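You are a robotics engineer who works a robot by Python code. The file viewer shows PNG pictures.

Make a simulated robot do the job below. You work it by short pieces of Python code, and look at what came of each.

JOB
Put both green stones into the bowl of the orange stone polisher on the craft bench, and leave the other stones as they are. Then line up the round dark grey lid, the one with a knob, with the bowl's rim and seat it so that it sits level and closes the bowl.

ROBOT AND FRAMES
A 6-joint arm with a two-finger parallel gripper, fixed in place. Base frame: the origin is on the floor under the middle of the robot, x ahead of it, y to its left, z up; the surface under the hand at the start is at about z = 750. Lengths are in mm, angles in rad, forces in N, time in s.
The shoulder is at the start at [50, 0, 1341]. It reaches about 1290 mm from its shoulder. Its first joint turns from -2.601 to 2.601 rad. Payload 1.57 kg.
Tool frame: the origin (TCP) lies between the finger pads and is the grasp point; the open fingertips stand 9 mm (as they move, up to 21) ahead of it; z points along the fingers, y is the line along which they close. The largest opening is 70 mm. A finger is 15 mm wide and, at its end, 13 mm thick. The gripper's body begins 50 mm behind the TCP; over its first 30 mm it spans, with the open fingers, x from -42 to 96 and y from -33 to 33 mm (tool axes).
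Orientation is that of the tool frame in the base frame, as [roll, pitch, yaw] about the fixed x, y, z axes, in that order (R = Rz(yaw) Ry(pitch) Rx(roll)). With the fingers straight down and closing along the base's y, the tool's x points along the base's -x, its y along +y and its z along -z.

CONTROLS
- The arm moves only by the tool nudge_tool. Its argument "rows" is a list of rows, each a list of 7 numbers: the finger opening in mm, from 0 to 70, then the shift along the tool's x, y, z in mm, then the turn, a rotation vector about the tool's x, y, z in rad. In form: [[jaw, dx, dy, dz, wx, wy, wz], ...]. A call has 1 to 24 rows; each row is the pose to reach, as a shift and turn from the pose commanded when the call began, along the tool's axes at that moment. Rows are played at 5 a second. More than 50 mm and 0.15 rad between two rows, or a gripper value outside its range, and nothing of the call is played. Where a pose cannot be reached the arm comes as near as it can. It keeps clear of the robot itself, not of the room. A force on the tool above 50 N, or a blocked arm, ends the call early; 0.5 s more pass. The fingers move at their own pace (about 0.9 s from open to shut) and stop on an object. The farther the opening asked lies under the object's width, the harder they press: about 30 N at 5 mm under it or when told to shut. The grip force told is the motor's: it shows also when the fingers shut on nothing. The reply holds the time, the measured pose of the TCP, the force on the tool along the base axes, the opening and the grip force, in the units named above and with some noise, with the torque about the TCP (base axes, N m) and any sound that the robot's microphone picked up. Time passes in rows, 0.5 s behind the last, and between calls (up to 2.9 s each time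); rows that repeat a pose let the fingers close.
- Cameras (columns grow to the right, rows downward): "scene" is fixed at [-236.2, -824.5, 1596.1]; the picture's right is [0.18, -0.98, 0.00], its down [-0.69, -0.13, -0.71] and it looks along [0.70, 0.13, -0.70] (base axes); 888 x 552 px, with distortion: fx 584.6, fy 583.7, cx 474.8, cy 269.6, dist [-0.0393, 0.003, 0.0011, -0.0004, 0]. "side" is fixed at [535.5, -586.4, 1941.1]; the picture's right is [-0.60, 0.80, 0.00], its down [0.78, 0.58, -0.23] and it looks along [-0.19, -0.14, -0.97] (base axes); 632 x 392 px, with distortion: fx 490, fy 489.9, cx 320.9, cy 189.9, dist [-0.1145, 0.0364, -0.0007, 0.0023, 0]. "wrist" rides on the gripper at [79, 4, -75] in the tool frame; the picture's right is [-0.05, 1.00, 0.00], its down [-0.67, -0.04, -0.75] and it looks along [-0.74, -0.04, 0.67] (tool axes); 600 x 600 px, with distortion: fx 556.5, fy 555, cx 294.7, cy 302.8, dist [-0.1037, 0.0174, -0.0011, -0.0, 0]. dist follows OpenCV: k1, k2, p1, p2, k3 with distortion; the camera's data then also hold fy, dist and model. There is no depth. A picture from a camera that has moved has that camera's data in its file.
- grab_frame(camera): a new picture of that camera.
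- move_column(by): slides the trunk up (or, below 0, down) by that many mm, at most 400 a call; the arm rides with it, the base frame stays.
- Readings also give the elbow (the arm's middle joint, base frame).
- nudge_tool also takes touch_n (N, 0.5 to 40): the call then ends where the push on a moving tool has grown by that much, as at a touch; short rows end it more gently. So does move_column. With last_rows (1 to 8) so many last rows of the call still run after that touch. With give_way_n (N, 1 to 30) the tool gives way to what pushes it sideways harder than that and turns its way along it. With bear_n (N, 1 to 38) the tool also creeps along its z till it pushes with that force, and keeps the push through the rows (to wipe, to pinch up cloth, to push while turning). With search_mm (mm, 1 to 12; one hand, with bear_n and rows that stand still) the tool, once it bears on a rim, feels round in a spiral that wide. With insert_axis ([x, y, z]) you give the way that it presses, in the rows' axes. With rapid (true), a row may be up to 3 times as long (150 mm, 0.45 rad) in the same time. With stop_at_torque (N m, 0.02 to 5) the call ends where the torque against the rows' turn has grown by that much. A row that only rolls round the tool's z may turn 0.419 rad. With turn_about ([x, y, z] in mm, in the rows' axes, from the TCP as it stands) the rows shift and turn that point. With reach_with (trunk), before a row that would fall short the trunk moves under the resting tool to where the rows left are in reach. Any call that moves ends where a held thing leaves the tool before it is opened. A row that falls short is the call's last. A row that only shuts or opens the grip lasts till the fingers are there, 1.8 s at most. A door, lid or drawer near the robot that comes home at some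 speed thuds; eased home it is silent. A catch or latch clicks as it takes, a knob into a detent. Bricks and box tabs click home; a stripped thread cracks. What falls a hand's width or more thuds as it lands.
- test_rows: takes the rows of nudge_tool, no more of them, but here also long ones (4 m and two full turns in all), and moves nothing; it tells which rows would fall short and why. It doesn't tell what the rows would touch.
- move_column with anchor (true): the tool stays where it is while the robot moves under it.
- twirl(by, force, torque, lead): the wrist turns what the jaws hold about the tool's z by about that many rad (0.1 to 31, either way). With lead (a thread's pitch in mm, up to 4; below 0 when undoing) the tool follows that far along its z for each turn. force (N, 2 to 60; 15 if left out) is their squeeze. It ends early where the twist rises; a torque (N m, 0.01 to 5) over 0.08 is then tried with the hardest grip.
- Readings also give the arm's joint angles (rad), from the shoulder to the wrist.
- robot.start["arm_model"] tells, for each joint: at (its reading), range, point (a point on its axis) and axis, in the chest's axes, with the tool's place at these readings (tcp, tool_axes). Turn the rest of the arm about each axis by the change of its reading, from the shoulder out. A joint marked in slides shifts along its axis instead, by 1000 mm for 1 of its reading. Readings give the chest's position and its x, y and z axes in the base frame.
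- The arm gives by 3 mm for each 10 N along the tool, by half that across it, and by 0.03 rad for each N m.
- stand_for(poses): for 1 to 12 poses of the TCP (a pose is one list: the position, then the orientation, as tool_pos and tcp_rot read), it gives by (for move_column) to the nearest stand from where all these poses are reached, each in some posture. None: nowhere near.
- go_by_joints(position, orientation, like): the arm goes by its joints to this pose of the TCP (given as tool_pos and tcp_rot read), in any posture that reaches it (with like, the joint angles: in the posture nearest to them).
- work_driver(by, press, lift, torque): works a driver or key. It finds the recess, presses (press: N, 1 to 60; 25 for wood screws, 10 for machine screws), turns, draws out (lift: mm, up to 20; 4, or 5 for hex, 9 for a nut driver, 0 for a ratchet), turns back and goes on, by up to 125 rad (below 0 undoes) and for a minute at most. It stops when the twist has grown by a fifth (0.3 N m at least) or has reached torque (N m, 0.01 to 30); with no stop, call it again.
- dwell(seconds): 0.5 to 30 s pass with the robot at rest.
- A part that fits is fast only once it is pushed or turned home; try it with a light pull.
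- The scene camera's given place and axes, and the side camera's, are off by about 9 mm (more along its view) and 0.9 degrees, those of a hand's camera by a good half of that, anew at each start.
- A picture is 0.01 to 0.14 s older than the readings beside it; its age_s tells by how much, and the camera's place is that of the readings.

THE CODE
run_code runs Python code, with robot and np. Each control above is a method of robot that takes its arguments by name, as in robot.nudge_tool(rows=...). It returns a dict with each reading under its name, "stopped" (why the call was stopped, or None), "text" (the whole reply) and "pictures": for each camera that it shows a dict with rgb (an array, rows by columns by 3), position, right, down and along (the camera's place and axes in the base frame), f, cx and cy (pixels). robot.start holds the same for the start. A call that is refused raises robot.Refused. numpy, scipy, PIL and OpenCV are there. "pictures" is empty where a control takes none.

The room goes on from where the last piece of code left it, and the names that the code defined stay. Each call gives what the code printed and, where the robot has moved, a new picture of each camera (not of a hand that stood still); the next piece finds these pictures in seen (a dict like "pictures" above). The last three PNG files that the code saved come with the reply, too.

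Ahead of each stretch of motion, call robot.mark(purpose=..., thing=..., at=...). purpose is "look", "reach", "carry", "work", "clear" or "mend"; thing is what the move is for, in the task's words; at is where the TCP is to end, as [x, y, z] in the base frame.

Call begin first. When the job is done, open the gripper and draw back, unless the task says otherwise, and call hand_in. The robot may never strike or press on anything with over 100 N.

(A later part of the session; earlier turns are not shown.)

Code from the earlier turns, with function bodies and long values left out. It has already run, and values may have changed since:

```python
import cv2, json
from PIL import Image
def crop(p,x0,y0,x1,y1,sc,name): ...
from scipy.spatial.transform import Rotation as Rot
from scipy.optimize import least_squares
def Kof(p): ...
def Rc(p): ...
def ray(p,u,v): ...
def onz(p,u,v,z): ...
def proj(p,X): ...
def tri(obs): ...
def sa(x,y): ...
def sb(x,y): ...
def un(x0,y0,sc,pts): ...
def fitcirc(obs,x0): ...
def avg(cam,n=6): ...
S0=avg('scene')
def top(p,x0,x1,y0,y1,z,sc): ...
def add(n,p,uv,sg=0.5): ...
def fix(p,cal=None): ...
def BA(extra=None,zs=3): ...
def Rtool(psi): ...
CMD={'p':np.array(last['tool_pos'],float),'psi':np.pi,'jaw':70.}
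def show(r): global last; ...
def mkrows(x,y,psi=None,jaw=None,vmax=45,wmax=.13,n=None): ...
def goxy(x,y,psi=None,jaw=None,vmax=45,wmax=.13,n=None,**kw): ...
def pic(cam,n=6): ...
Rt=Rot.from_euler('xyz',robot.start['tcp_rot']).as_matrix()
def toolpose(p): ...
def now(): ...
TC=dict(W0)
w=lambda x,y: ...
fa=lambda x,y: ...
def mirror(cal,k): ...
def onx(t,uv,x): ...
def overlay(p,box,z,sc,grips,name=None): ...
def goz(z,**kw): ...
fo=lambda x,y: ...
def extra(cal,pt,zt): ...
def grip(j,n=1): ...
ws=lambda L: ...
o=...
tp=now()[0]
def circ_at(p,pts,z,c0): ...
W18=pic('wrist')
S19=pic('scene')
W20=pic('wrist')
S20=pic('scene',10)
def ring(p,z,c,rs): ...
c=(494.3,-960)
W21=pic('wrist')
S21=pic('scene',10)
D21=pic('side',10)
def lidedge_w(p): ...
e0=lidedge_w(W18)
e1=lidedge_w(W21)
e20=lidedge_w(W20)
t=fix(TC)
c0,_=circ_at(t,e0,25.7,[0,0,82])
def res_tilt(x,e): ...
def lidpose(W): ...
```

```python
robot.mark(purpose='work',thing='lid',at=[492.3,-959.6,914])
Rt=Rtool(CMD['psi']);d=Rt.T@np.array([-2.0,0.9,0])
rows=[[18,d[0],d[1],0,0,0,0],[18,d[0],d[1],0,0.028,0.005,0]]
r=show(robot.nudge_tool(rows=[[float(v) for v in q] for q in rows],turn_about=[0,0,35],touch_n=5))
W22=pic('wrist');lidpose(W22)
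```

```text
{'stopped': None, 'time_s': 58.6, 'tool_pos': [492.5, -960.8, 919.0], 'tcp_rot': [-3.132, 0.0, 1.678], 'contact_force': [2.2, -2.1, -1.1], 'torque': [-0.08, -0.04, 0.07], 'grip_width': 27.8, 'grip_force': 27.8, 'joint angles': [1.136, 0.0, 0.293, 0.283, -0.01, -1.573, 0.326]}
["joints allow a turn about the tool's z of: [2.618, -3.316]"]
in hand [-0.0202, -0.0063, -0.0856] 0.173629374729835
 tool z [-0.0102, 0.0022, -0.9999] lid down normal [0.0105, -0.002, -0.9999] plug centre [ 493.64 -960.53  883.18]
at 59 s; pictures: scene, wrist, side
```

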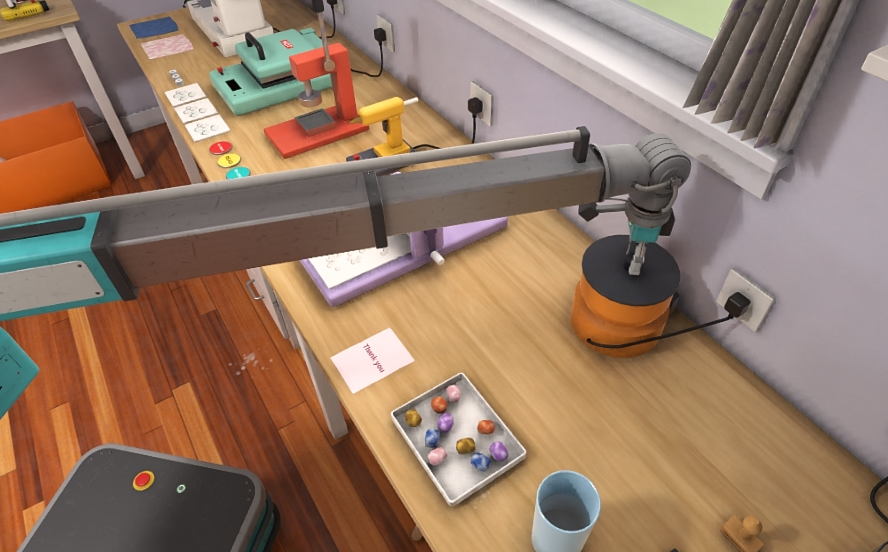

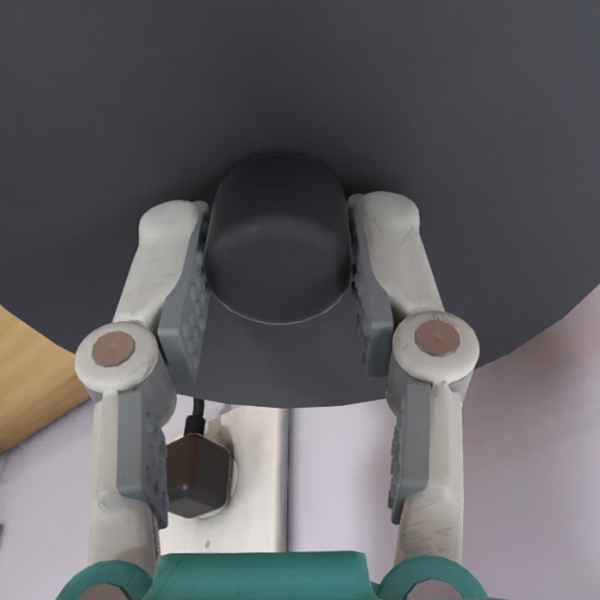

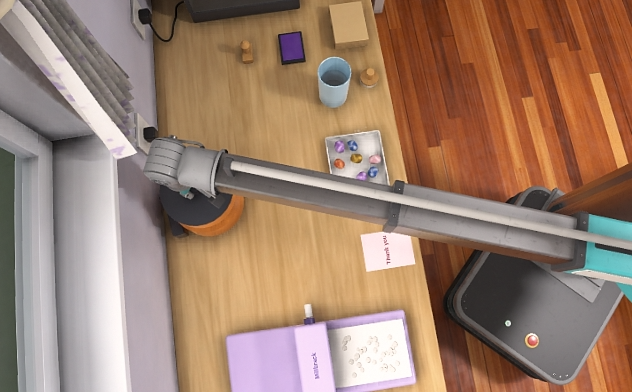

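```python
r=show(robot.move_column(by=-12,touch_n=12))
W23=pic('wrist');S23=pic('scene',10);D23=pic('side',10);lidpose(W23)
crop(S23,560,205,700,345,7,'a.png')
Image.fromarray(np.hstack([ring(S23,889,c,[82]),ring(D23,889,c,[82])])).save('b.png')
```

```text
{'stopped': 'the force on the tool changed by as much as was asked; the commanded pose is now the measured one', 'time_s': 59.7, 'tool_pos': [494.2, -959.5, 915.8], 'tcp_rot': [-3.131, 0.0, 1.678], 'contact_force': [0.4, -0.9, -0.1], 'torque': [-0.02, -0.01, 0.01], 'grip_width': 27.8, 'grip_force': 28.2, 'joint angles': [1.136, 0.0, 0.295, 0.284, -0.01, -1.574, 0.328]}
['stopped: the force on the tool changed by as much as was asked; the commanded pose is now the measured one']
in hand [-0.0105, -0.0082, -0.9917] 0.5915576180060099
 tool z [-0.0112, 0.0025, -0.9999] lid down normal [0.0002, -0.0045, -1.0] plug centre [ 492.79 -960.76  881.35]
at 60 s; pictures: scene, wrist, side, a.png, b.png
```

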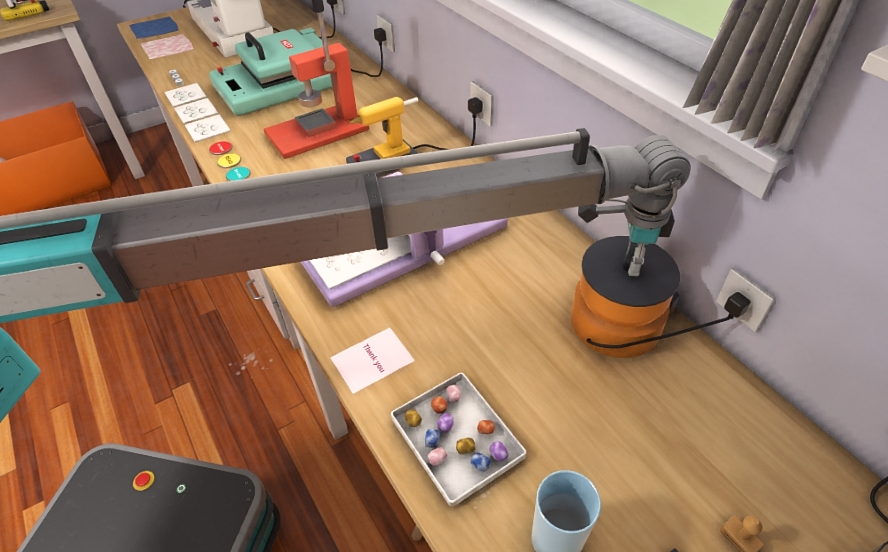

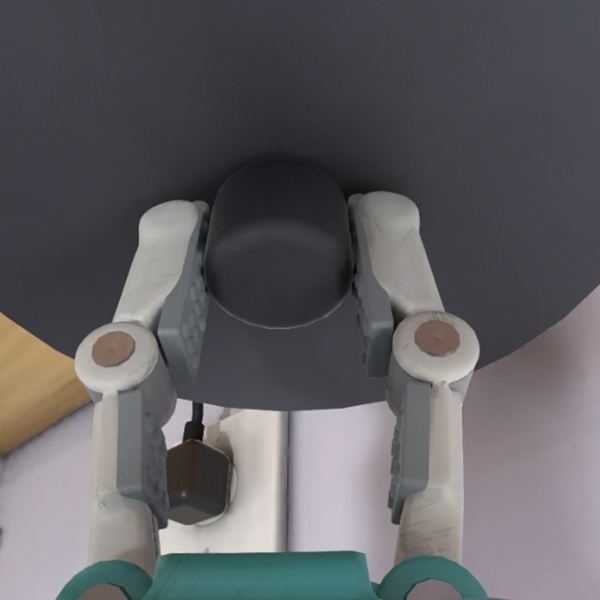

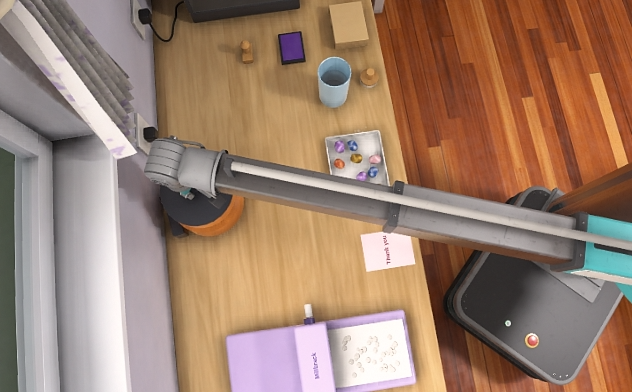

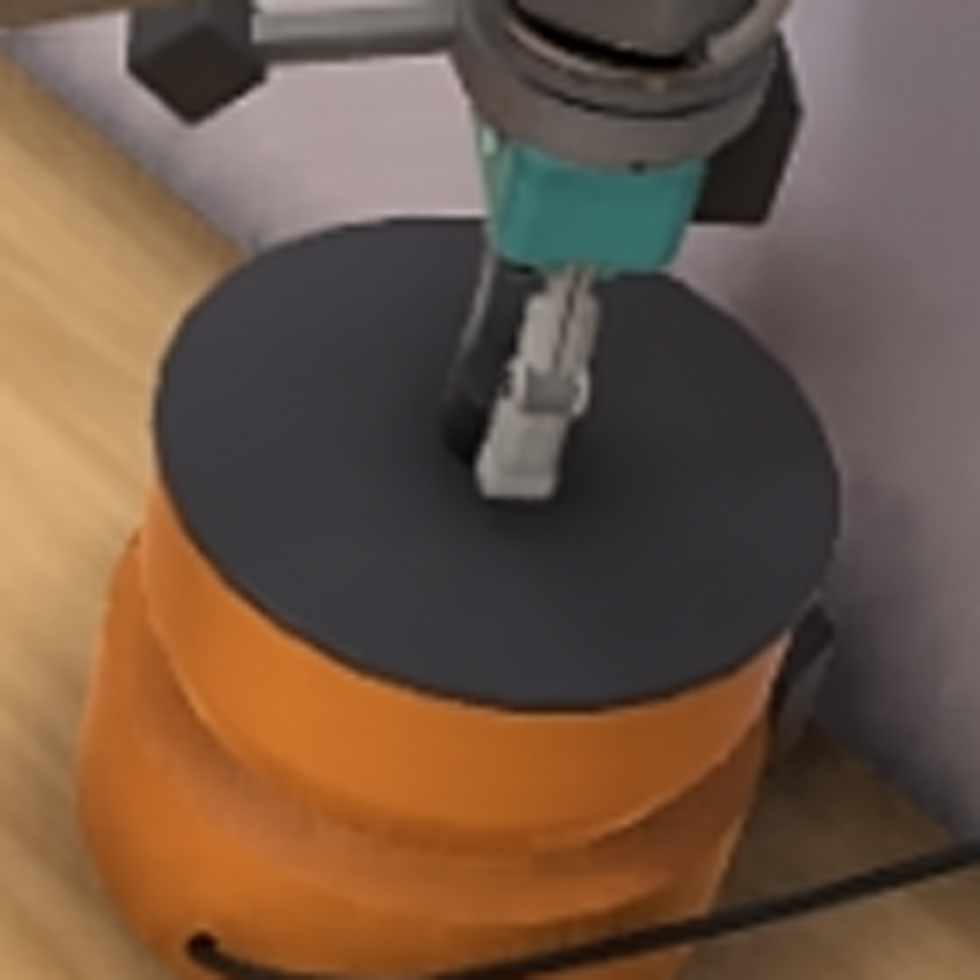

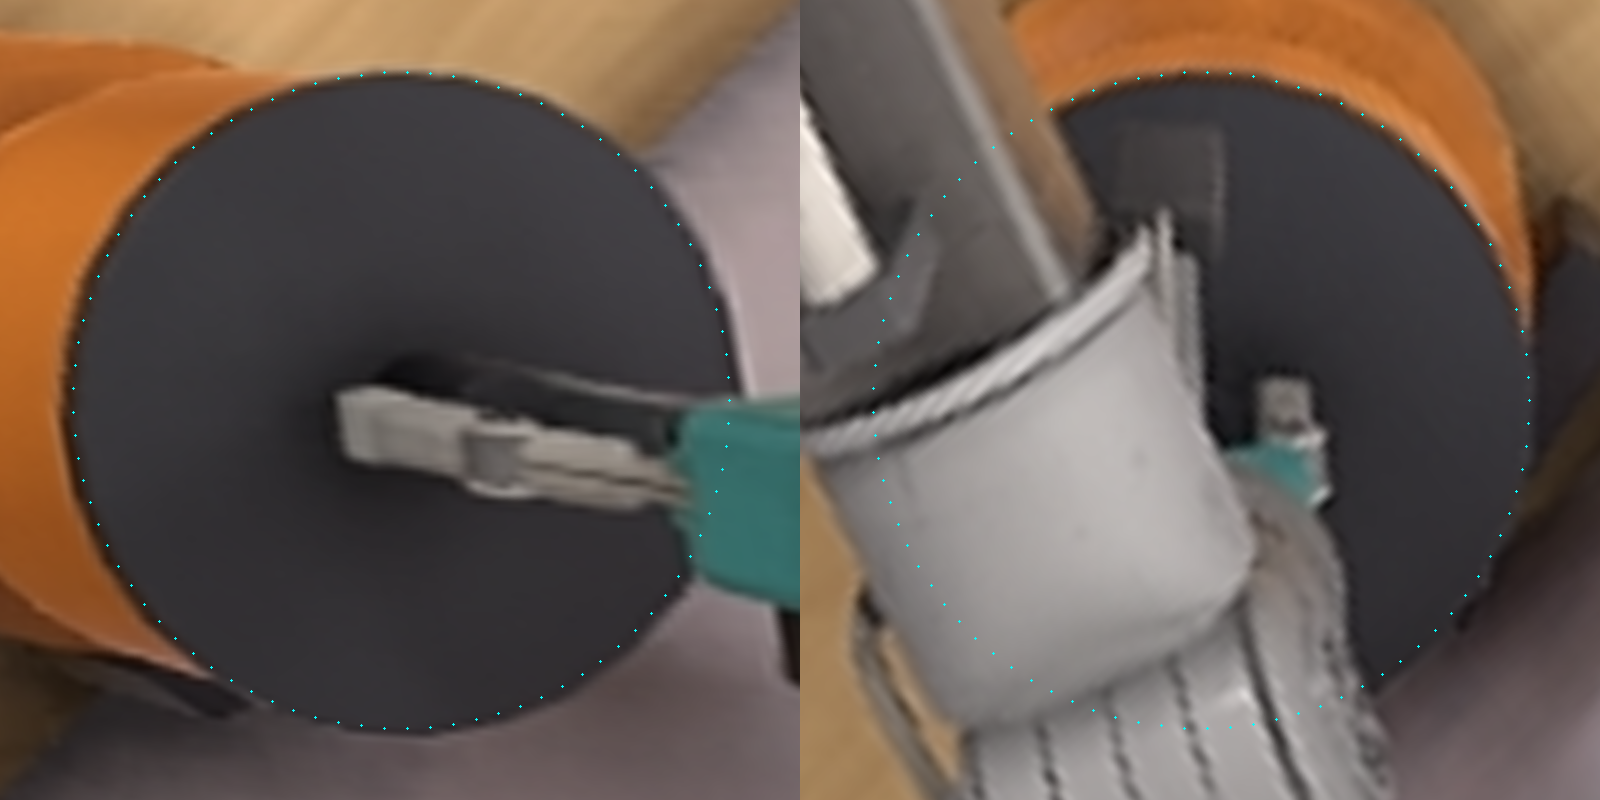

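```python
def radial(p,cx,cy,r,angs,zs):
    q=fix(p);out=np.zeros((len(zs),len(angs),3))
    A,Z=np.meshgrid(angs,zs)
    uv=proj(q,np.c_[(cx+r*np.cos(A)).ravel(),(cy+r*np.sin(A)).ravel(),Z.ravel()]).astype(np.float32)
    return cv2.remap(p['rgb'],uv[:,0].reshape(A.shape),uv[:,1].reshape(A.shape),cv2.INTER_CUBIC).astype(float)
angs=np.radians(np.arange(150,190,.5));zs=np.arange(900,872,-1.)
A=radial(S19,494.3,-960.5,79.5,angs,zs).mean(1);B=radial(S23,494.3,-960.5,79.5,angs,zs).mean(1);C=radial(S20,494.3,-960.5,79.5,angs,zs).mean(1)
angs2=np.radians(np.arange(15,45,.5))
A2=radial(S19,494.3,-960.5,79.5,angs2,zs).mean(1);B2=radial(S23,494.3,-960.5,79.5,angs2,zs).mean(1)
for i,z in enumerate(zs): print(z,A[i].round(),B[i].round(),C[i].round(),'| far',A2[i].round(),B2[i].round())
zs=np.arange(920,900,-1.);E=radial(S19,453,-660.5,82,np.radians(np.arange(175,215,.5)),zs).mean(1)
for i,z in enumerate(zs): print(z,E[i].round())
```

```text
900.0 [111.  68.  28.] [57. 56. 59.] [59. 56. 58.] | far [142. 123. 122.] [165. 149. 150.]
899.0 [113.  68.  27.] [57. 56. 59.] [59. 55. 56.] | far [141. 122. 120.] [166. 150. 151.]
898.0 [116.  69.  28.] [57. 56. 59.] [59. 54. 53.] | far [139. 121. 120.] [165. 150. 151.]
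897.0 [118.  70.  28.] [57. 56. 59.] [58. 52. 50.] | far [138. 120. 119.] [161. 148. 149.]
896.0 [120.  70.  27.] [57. 56. 59.] [59. 51. 48.] | far [137. 119. 118.] [150. 138. 140.]
895.0 [121.  68.  25.] [57. 56. 59.] [58. 48. 43.] | far [136. 118. 117.] [127. 116. 119.]
894.0 [120.  66.  22.] [57. 56. 59.] [53. 41. 33.] | far [135. 117. 116.] [97. 89. 92.]
893.0 [121.  64.  19.] [58. 56. 59.] [47. 30. 20.] | far [134. 116. 114.] [73. 67. 70.]
892.0 [125.  64.  18.] [58. 56. 59.] [44. 22.  9.] | far [133. 114. 111.] [62. 57. 61.]
891.0 [138.  73.  22.] [58. 56. 59.] [54. 25.  8.] | far [133. 111. 106.] [61. 57. 61.]
890.0 [164.  93.  36.] [59. 56. 58.] [77. 41. 15.] | far [135. 108.  99.] [64. 60. 64.]
889.0 [196. 120.  58.] [60. 56. 57.] [108.  64.  31.] | far [141. 109.  94.] [65. 62. 67.]
888.0 [223. 143.  76.] [60. 53. 52.] [137.  84.  44.] | far [153. 113.  92.] [66. 63. 68.]
887.0 [235. 151.  81.] [59. 48. 44.] [156.  95.  49.] | far [171. 122.  93.] [66. 64. 68.]
886.0 [229. 143.  72.] [59. 42. 34.] [168. 100.  49.] | far [189. 132.  94.] [66. 64. 68.]
885.0 [214. 127.  55.] [65. 40. 25.] [176. 103.  47.] | far [203. 137.  92.] [65. 64. 68.]
884.0 [200. 112.  40.] [83. 49. 26.] [183. 106.  46.] | far [210. 136.  85.] [65. 64. 68.]
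883.0 [192. 105.  34.] [114.  69.  37.] [187. 106.  43.] | far [207. 127.  71.] [66. 64. 68.]
882.0 [191. 104.  34.] [147.  92.  50.] [188. 106.  41.] | far [196. 112.  53.] [66. 64. 68.]
881.0 [192. 106.  36.] [171. 107.  57.] [189. 105.  39.] | far [182.  96.  36.] [65. 63. 68.]
880.0 [192. 107.  37.] [182. 110.  54.] [189. 105.  38.] | far [171.  82.  23.] [65. 63. 67.]
879.0 [193. 107.  38.] [183. 107.  46.] [190. 106.  38.] | far [164.  74.  16.] [65. 63. 67.]
878.0 [193. 107.  38.] [184. 104.  41.] [190. 106.  38.] | far [161.  71.  14.] [65. 63. 67.]
877.0 [193. 107.  39.] [185. 103.  38.] [190. 106.  38.] | far [161.  71.  14.] [65. 63. 67.]
876.0 [193. 107.  39.] [185. 103.  37.] [190. 106.  38.] | far [161.  72.  16.] [65. 63. 67.]
875.0 [193. 108.  39.] [185. 103.  36.] [189. 105.  38.] | far [161.  72.  17.] [65. 63. 67.]
874.0 [193. 108.  39.] [186. 103.  36.] [189. 105.  37.] | far [162.  72.  17.] [65. 63. 67.]
873.0 [193. 107.  39.] [186. 103.  37.] [189. 105.  37.] | far [162.  72.  18.] [65. 62. 67.]
920.0 [65. 64. 68.]
919.0 [65. 64. 68.]
918.0 [66. 64. 68.]
917.0 [66. 64. 68.]
916.0 [66. 65. 68.]
915.0 [67. 64. 68.]
914.0 [66. 62. 64.]
913.0 [63. 58. 58.]
912.0 [58. 51. 49.]
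911.0 [54. 43. 37.]
910.0 [53. 39. 27.]
909.0 [72. 53. 34.]
908.0 [114.  89.  64.]
907.0 [161. 132.  99.]
906.0 [192. 158. 119.]
905.0 [200. 162. 118.]
904.0 [200. 160. 112.]
903.0 [198. 156. 107.]
902.0 [197. 155. 104.]
901.0 [197. 154. 103.]
at 60 s; pictures: none, as the robot has not moved
```

```python
robot.mark(purpose='clear',thing='lid',at=[450,-740,943])
grip(70)
goz(943)
CMD['p'][:2]=493.8,-960
goxy(450,-740,vmax=42)
W24=pic('wrist');S24=pic('scene',10);D24=pic('side',10)
crop(W24,100,280,550,560,2.6,'a.png')
Image.fromarray(np.hstack([ring(S24,889,c,[82]),ring(D24,889,c,[82])])).save('b.png')
z=lambda p:cv2.resize(p['rgb'][360:520,380:540],None,fx=4,fy=4,interpolation=cv2.INTER_CUBIC)
Image.fromarray(np.hstack([z(S0),z(S24)])).save('c.png')
zs=np.arange(898,878,-1.)
for zz,a,b,a2,b2 in zip(zs,*[radial(p,494.3,-960.5,79.5,an,zs).mean(1)[:,0] for an in (angs,angs2) for p in (S23,S24)]): print(zz,round(a),round(b),'|',round(a2),round(b2))
```

```text
{'stopped': None, 'time_s': 60.9, 'tool_pos': [494.2, -959.5, 915.9], 'tcp_rot': [-3.129, -0.001, 1.677], 'contact_force': [0.1, 0.2, 0.2], 'torque': [-0.04, 0.01, 0.01], 'grip_width': 69.5, 'grip_force': 0.1, 'joint angles': [1.136, 0.0, 0.295, 0.284, -0.01, -1.576, 0.328]}
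['mean force: [0.02, -0.07, -0.08]', "joints allow a turn about the tool's z of: [2.618, -3.316]"]
{'stopped': None, 'time_s': 61.9, 'tool_pos': [493.8, -959.5, 942.5], 'tcp_rot': [-3.129, -0.001, 1.677], 'contact_force': [-0.1, -1.0, 0.3], 'torque': [-0.01, 0.0, 0.02], 'grip_width': 69.5, 'grip_force': 0.1, 'joint angles': [1.136, 0.0, 0.295, 0.284, -0.01, -1.576, 0.328]}
{'stopped': None, 'time_s': 63.6, 'tool_pos': [449.5, -739.7, 943.8], 'tcp_rot': [-3.129, 0.001, 1.677], 'contact_force': [0.1, 0.6, -0.2], 'torque': [-0.02, 0.01, 0.02], 'grip_width': 69.5, 'grip_force': 0.1, 'joint angles': [1.073, 0.0, 0.185, 0.176, -0.01, -1.576, 0.391]}
["joints allow a turn about the tool's z of: [2.618, -3.316]"]
898.0 57 69 | 165 164
897.0 57 69 | 161 160
896.0 57 69 | 150 147
895.0 57 69 | 127 121
894.0 57 70 | 97 91
893.0 58 70 | 73 67
892.0 58 70 | 62 58
891.0 58 71 | 61 58
890.0 59 71 | 64 61
889.0 60 71 | 65 62
888.0 60 67 | 66 63
887.0 59 63 | 66 63
886.0 59 60 | 66 63
885.0 65 63 | 65 63
884.0 83 79 | 65 63
883.0 114 109 | 66 63
882.0 147 144 | 66 63
881.0 171 172 | 65 63
880.0 182 184 | 65 63
879.0 183 187 | 65 63
at 64 s; pictures: scene, wrist, side, a.png, b.png, c.png
```

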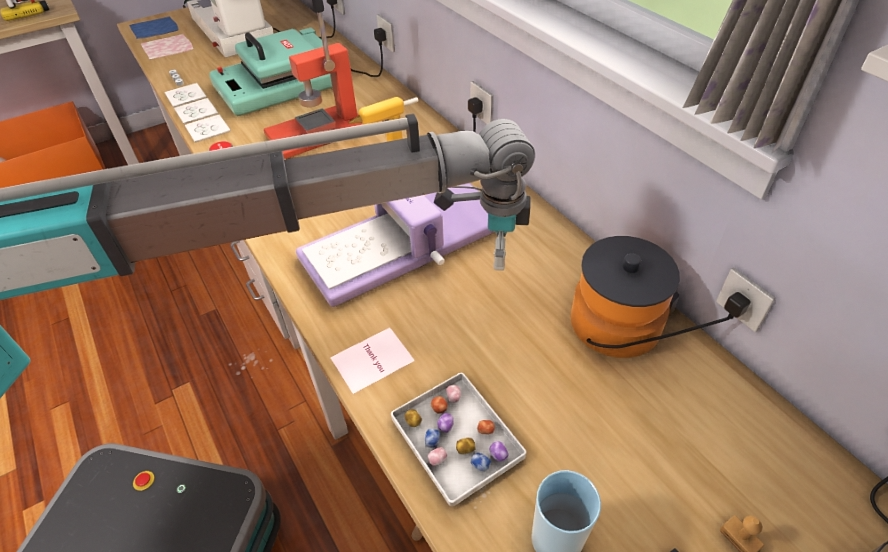

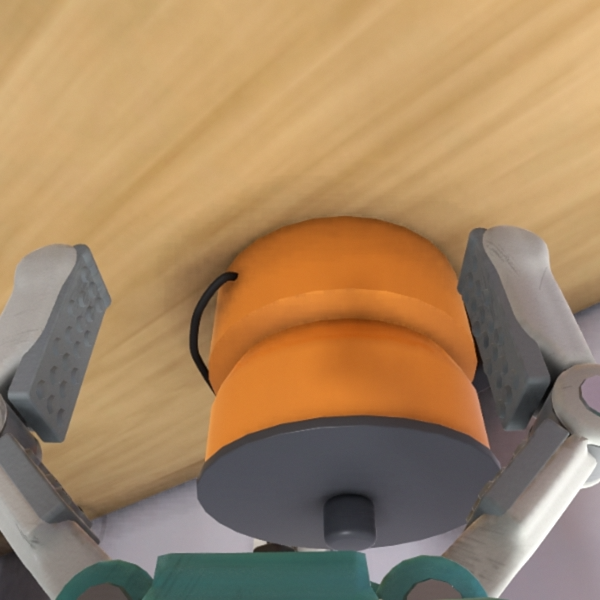

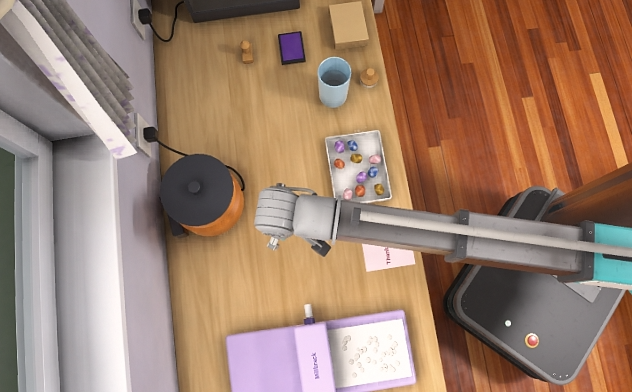

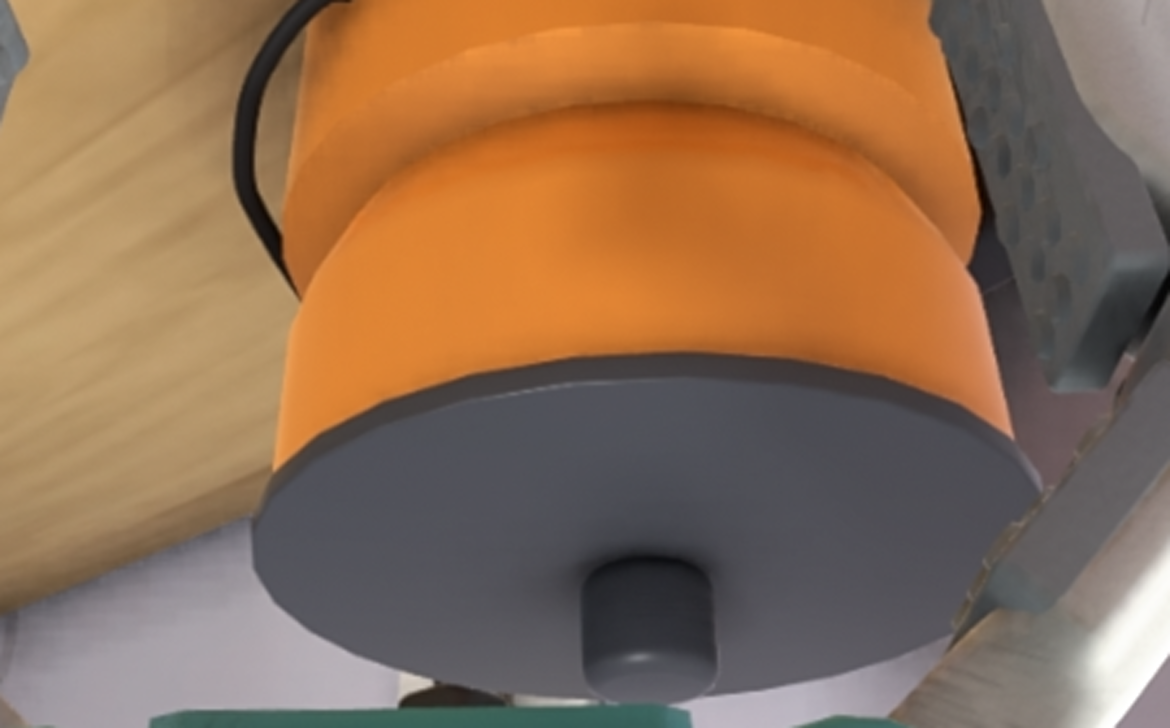

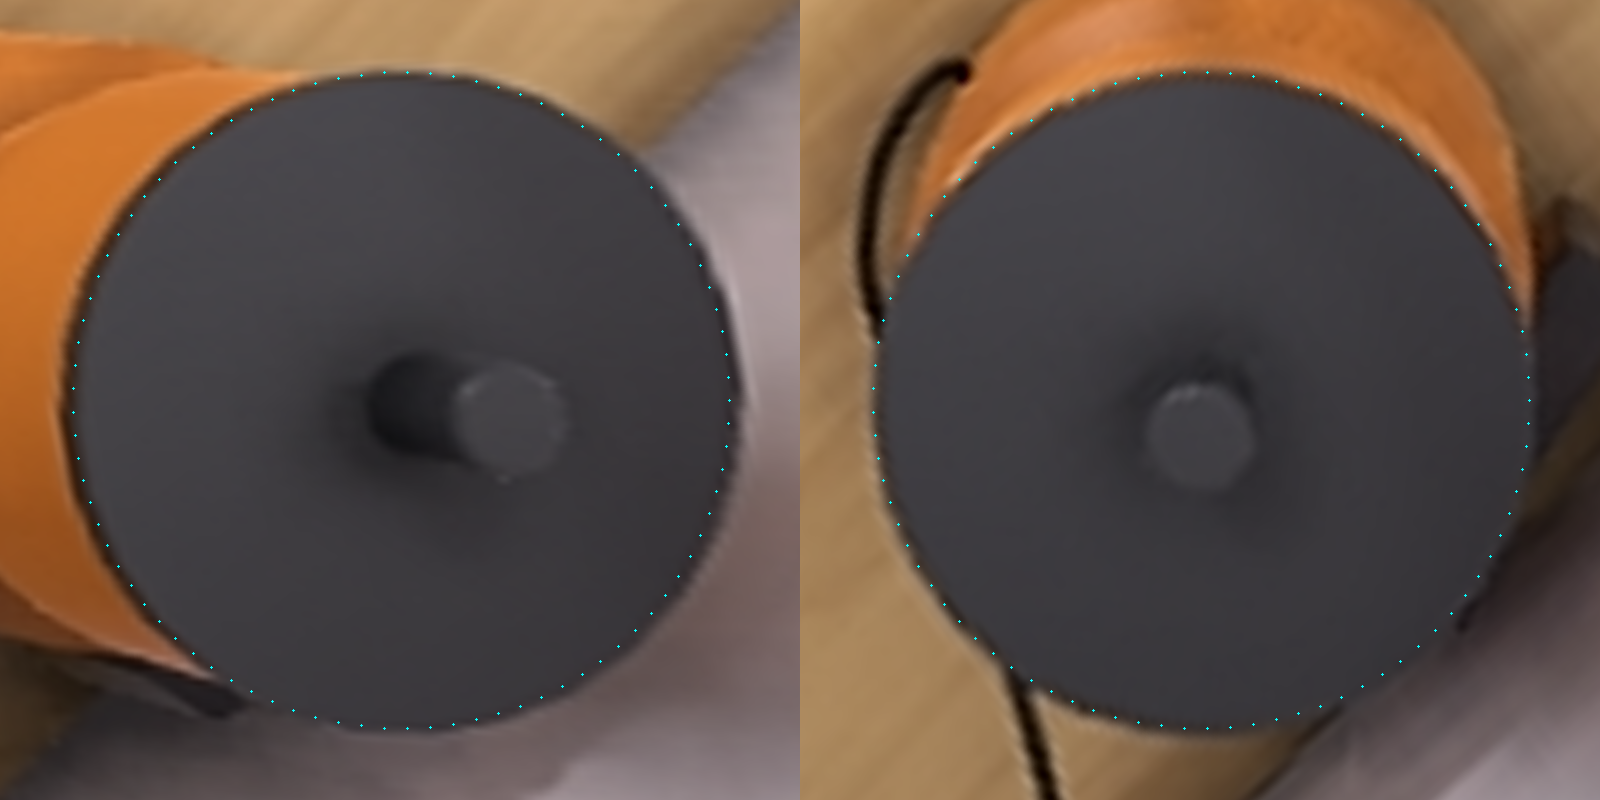

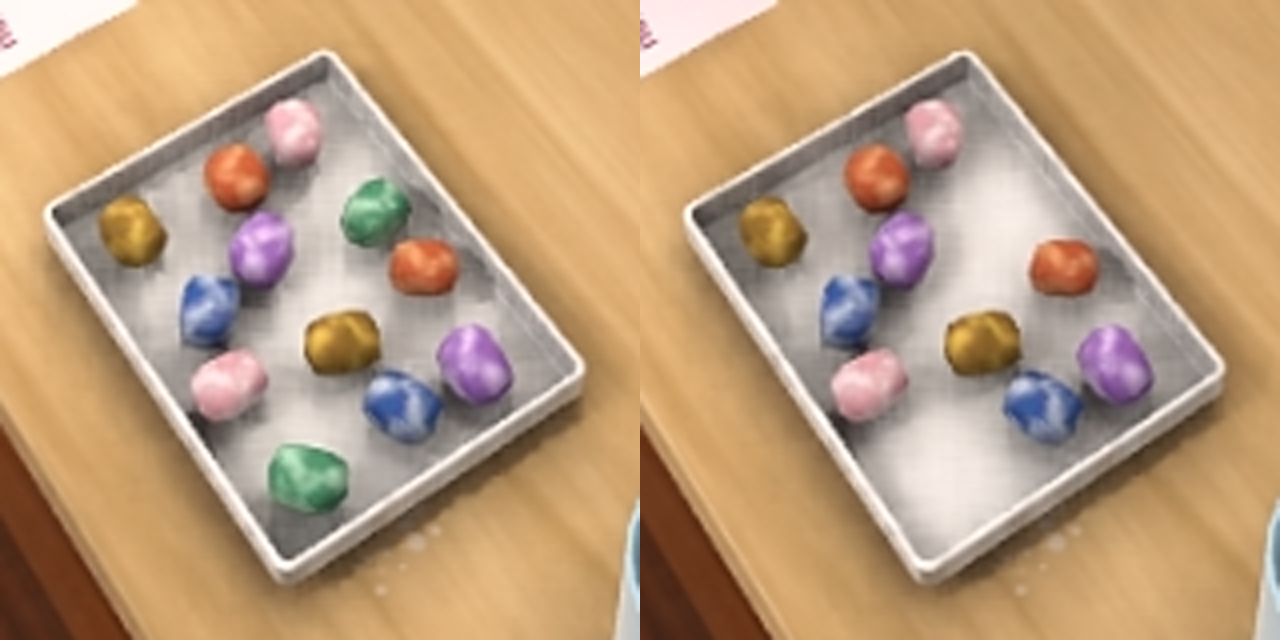

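Request:
hand_in()

```text
Handed in.
```

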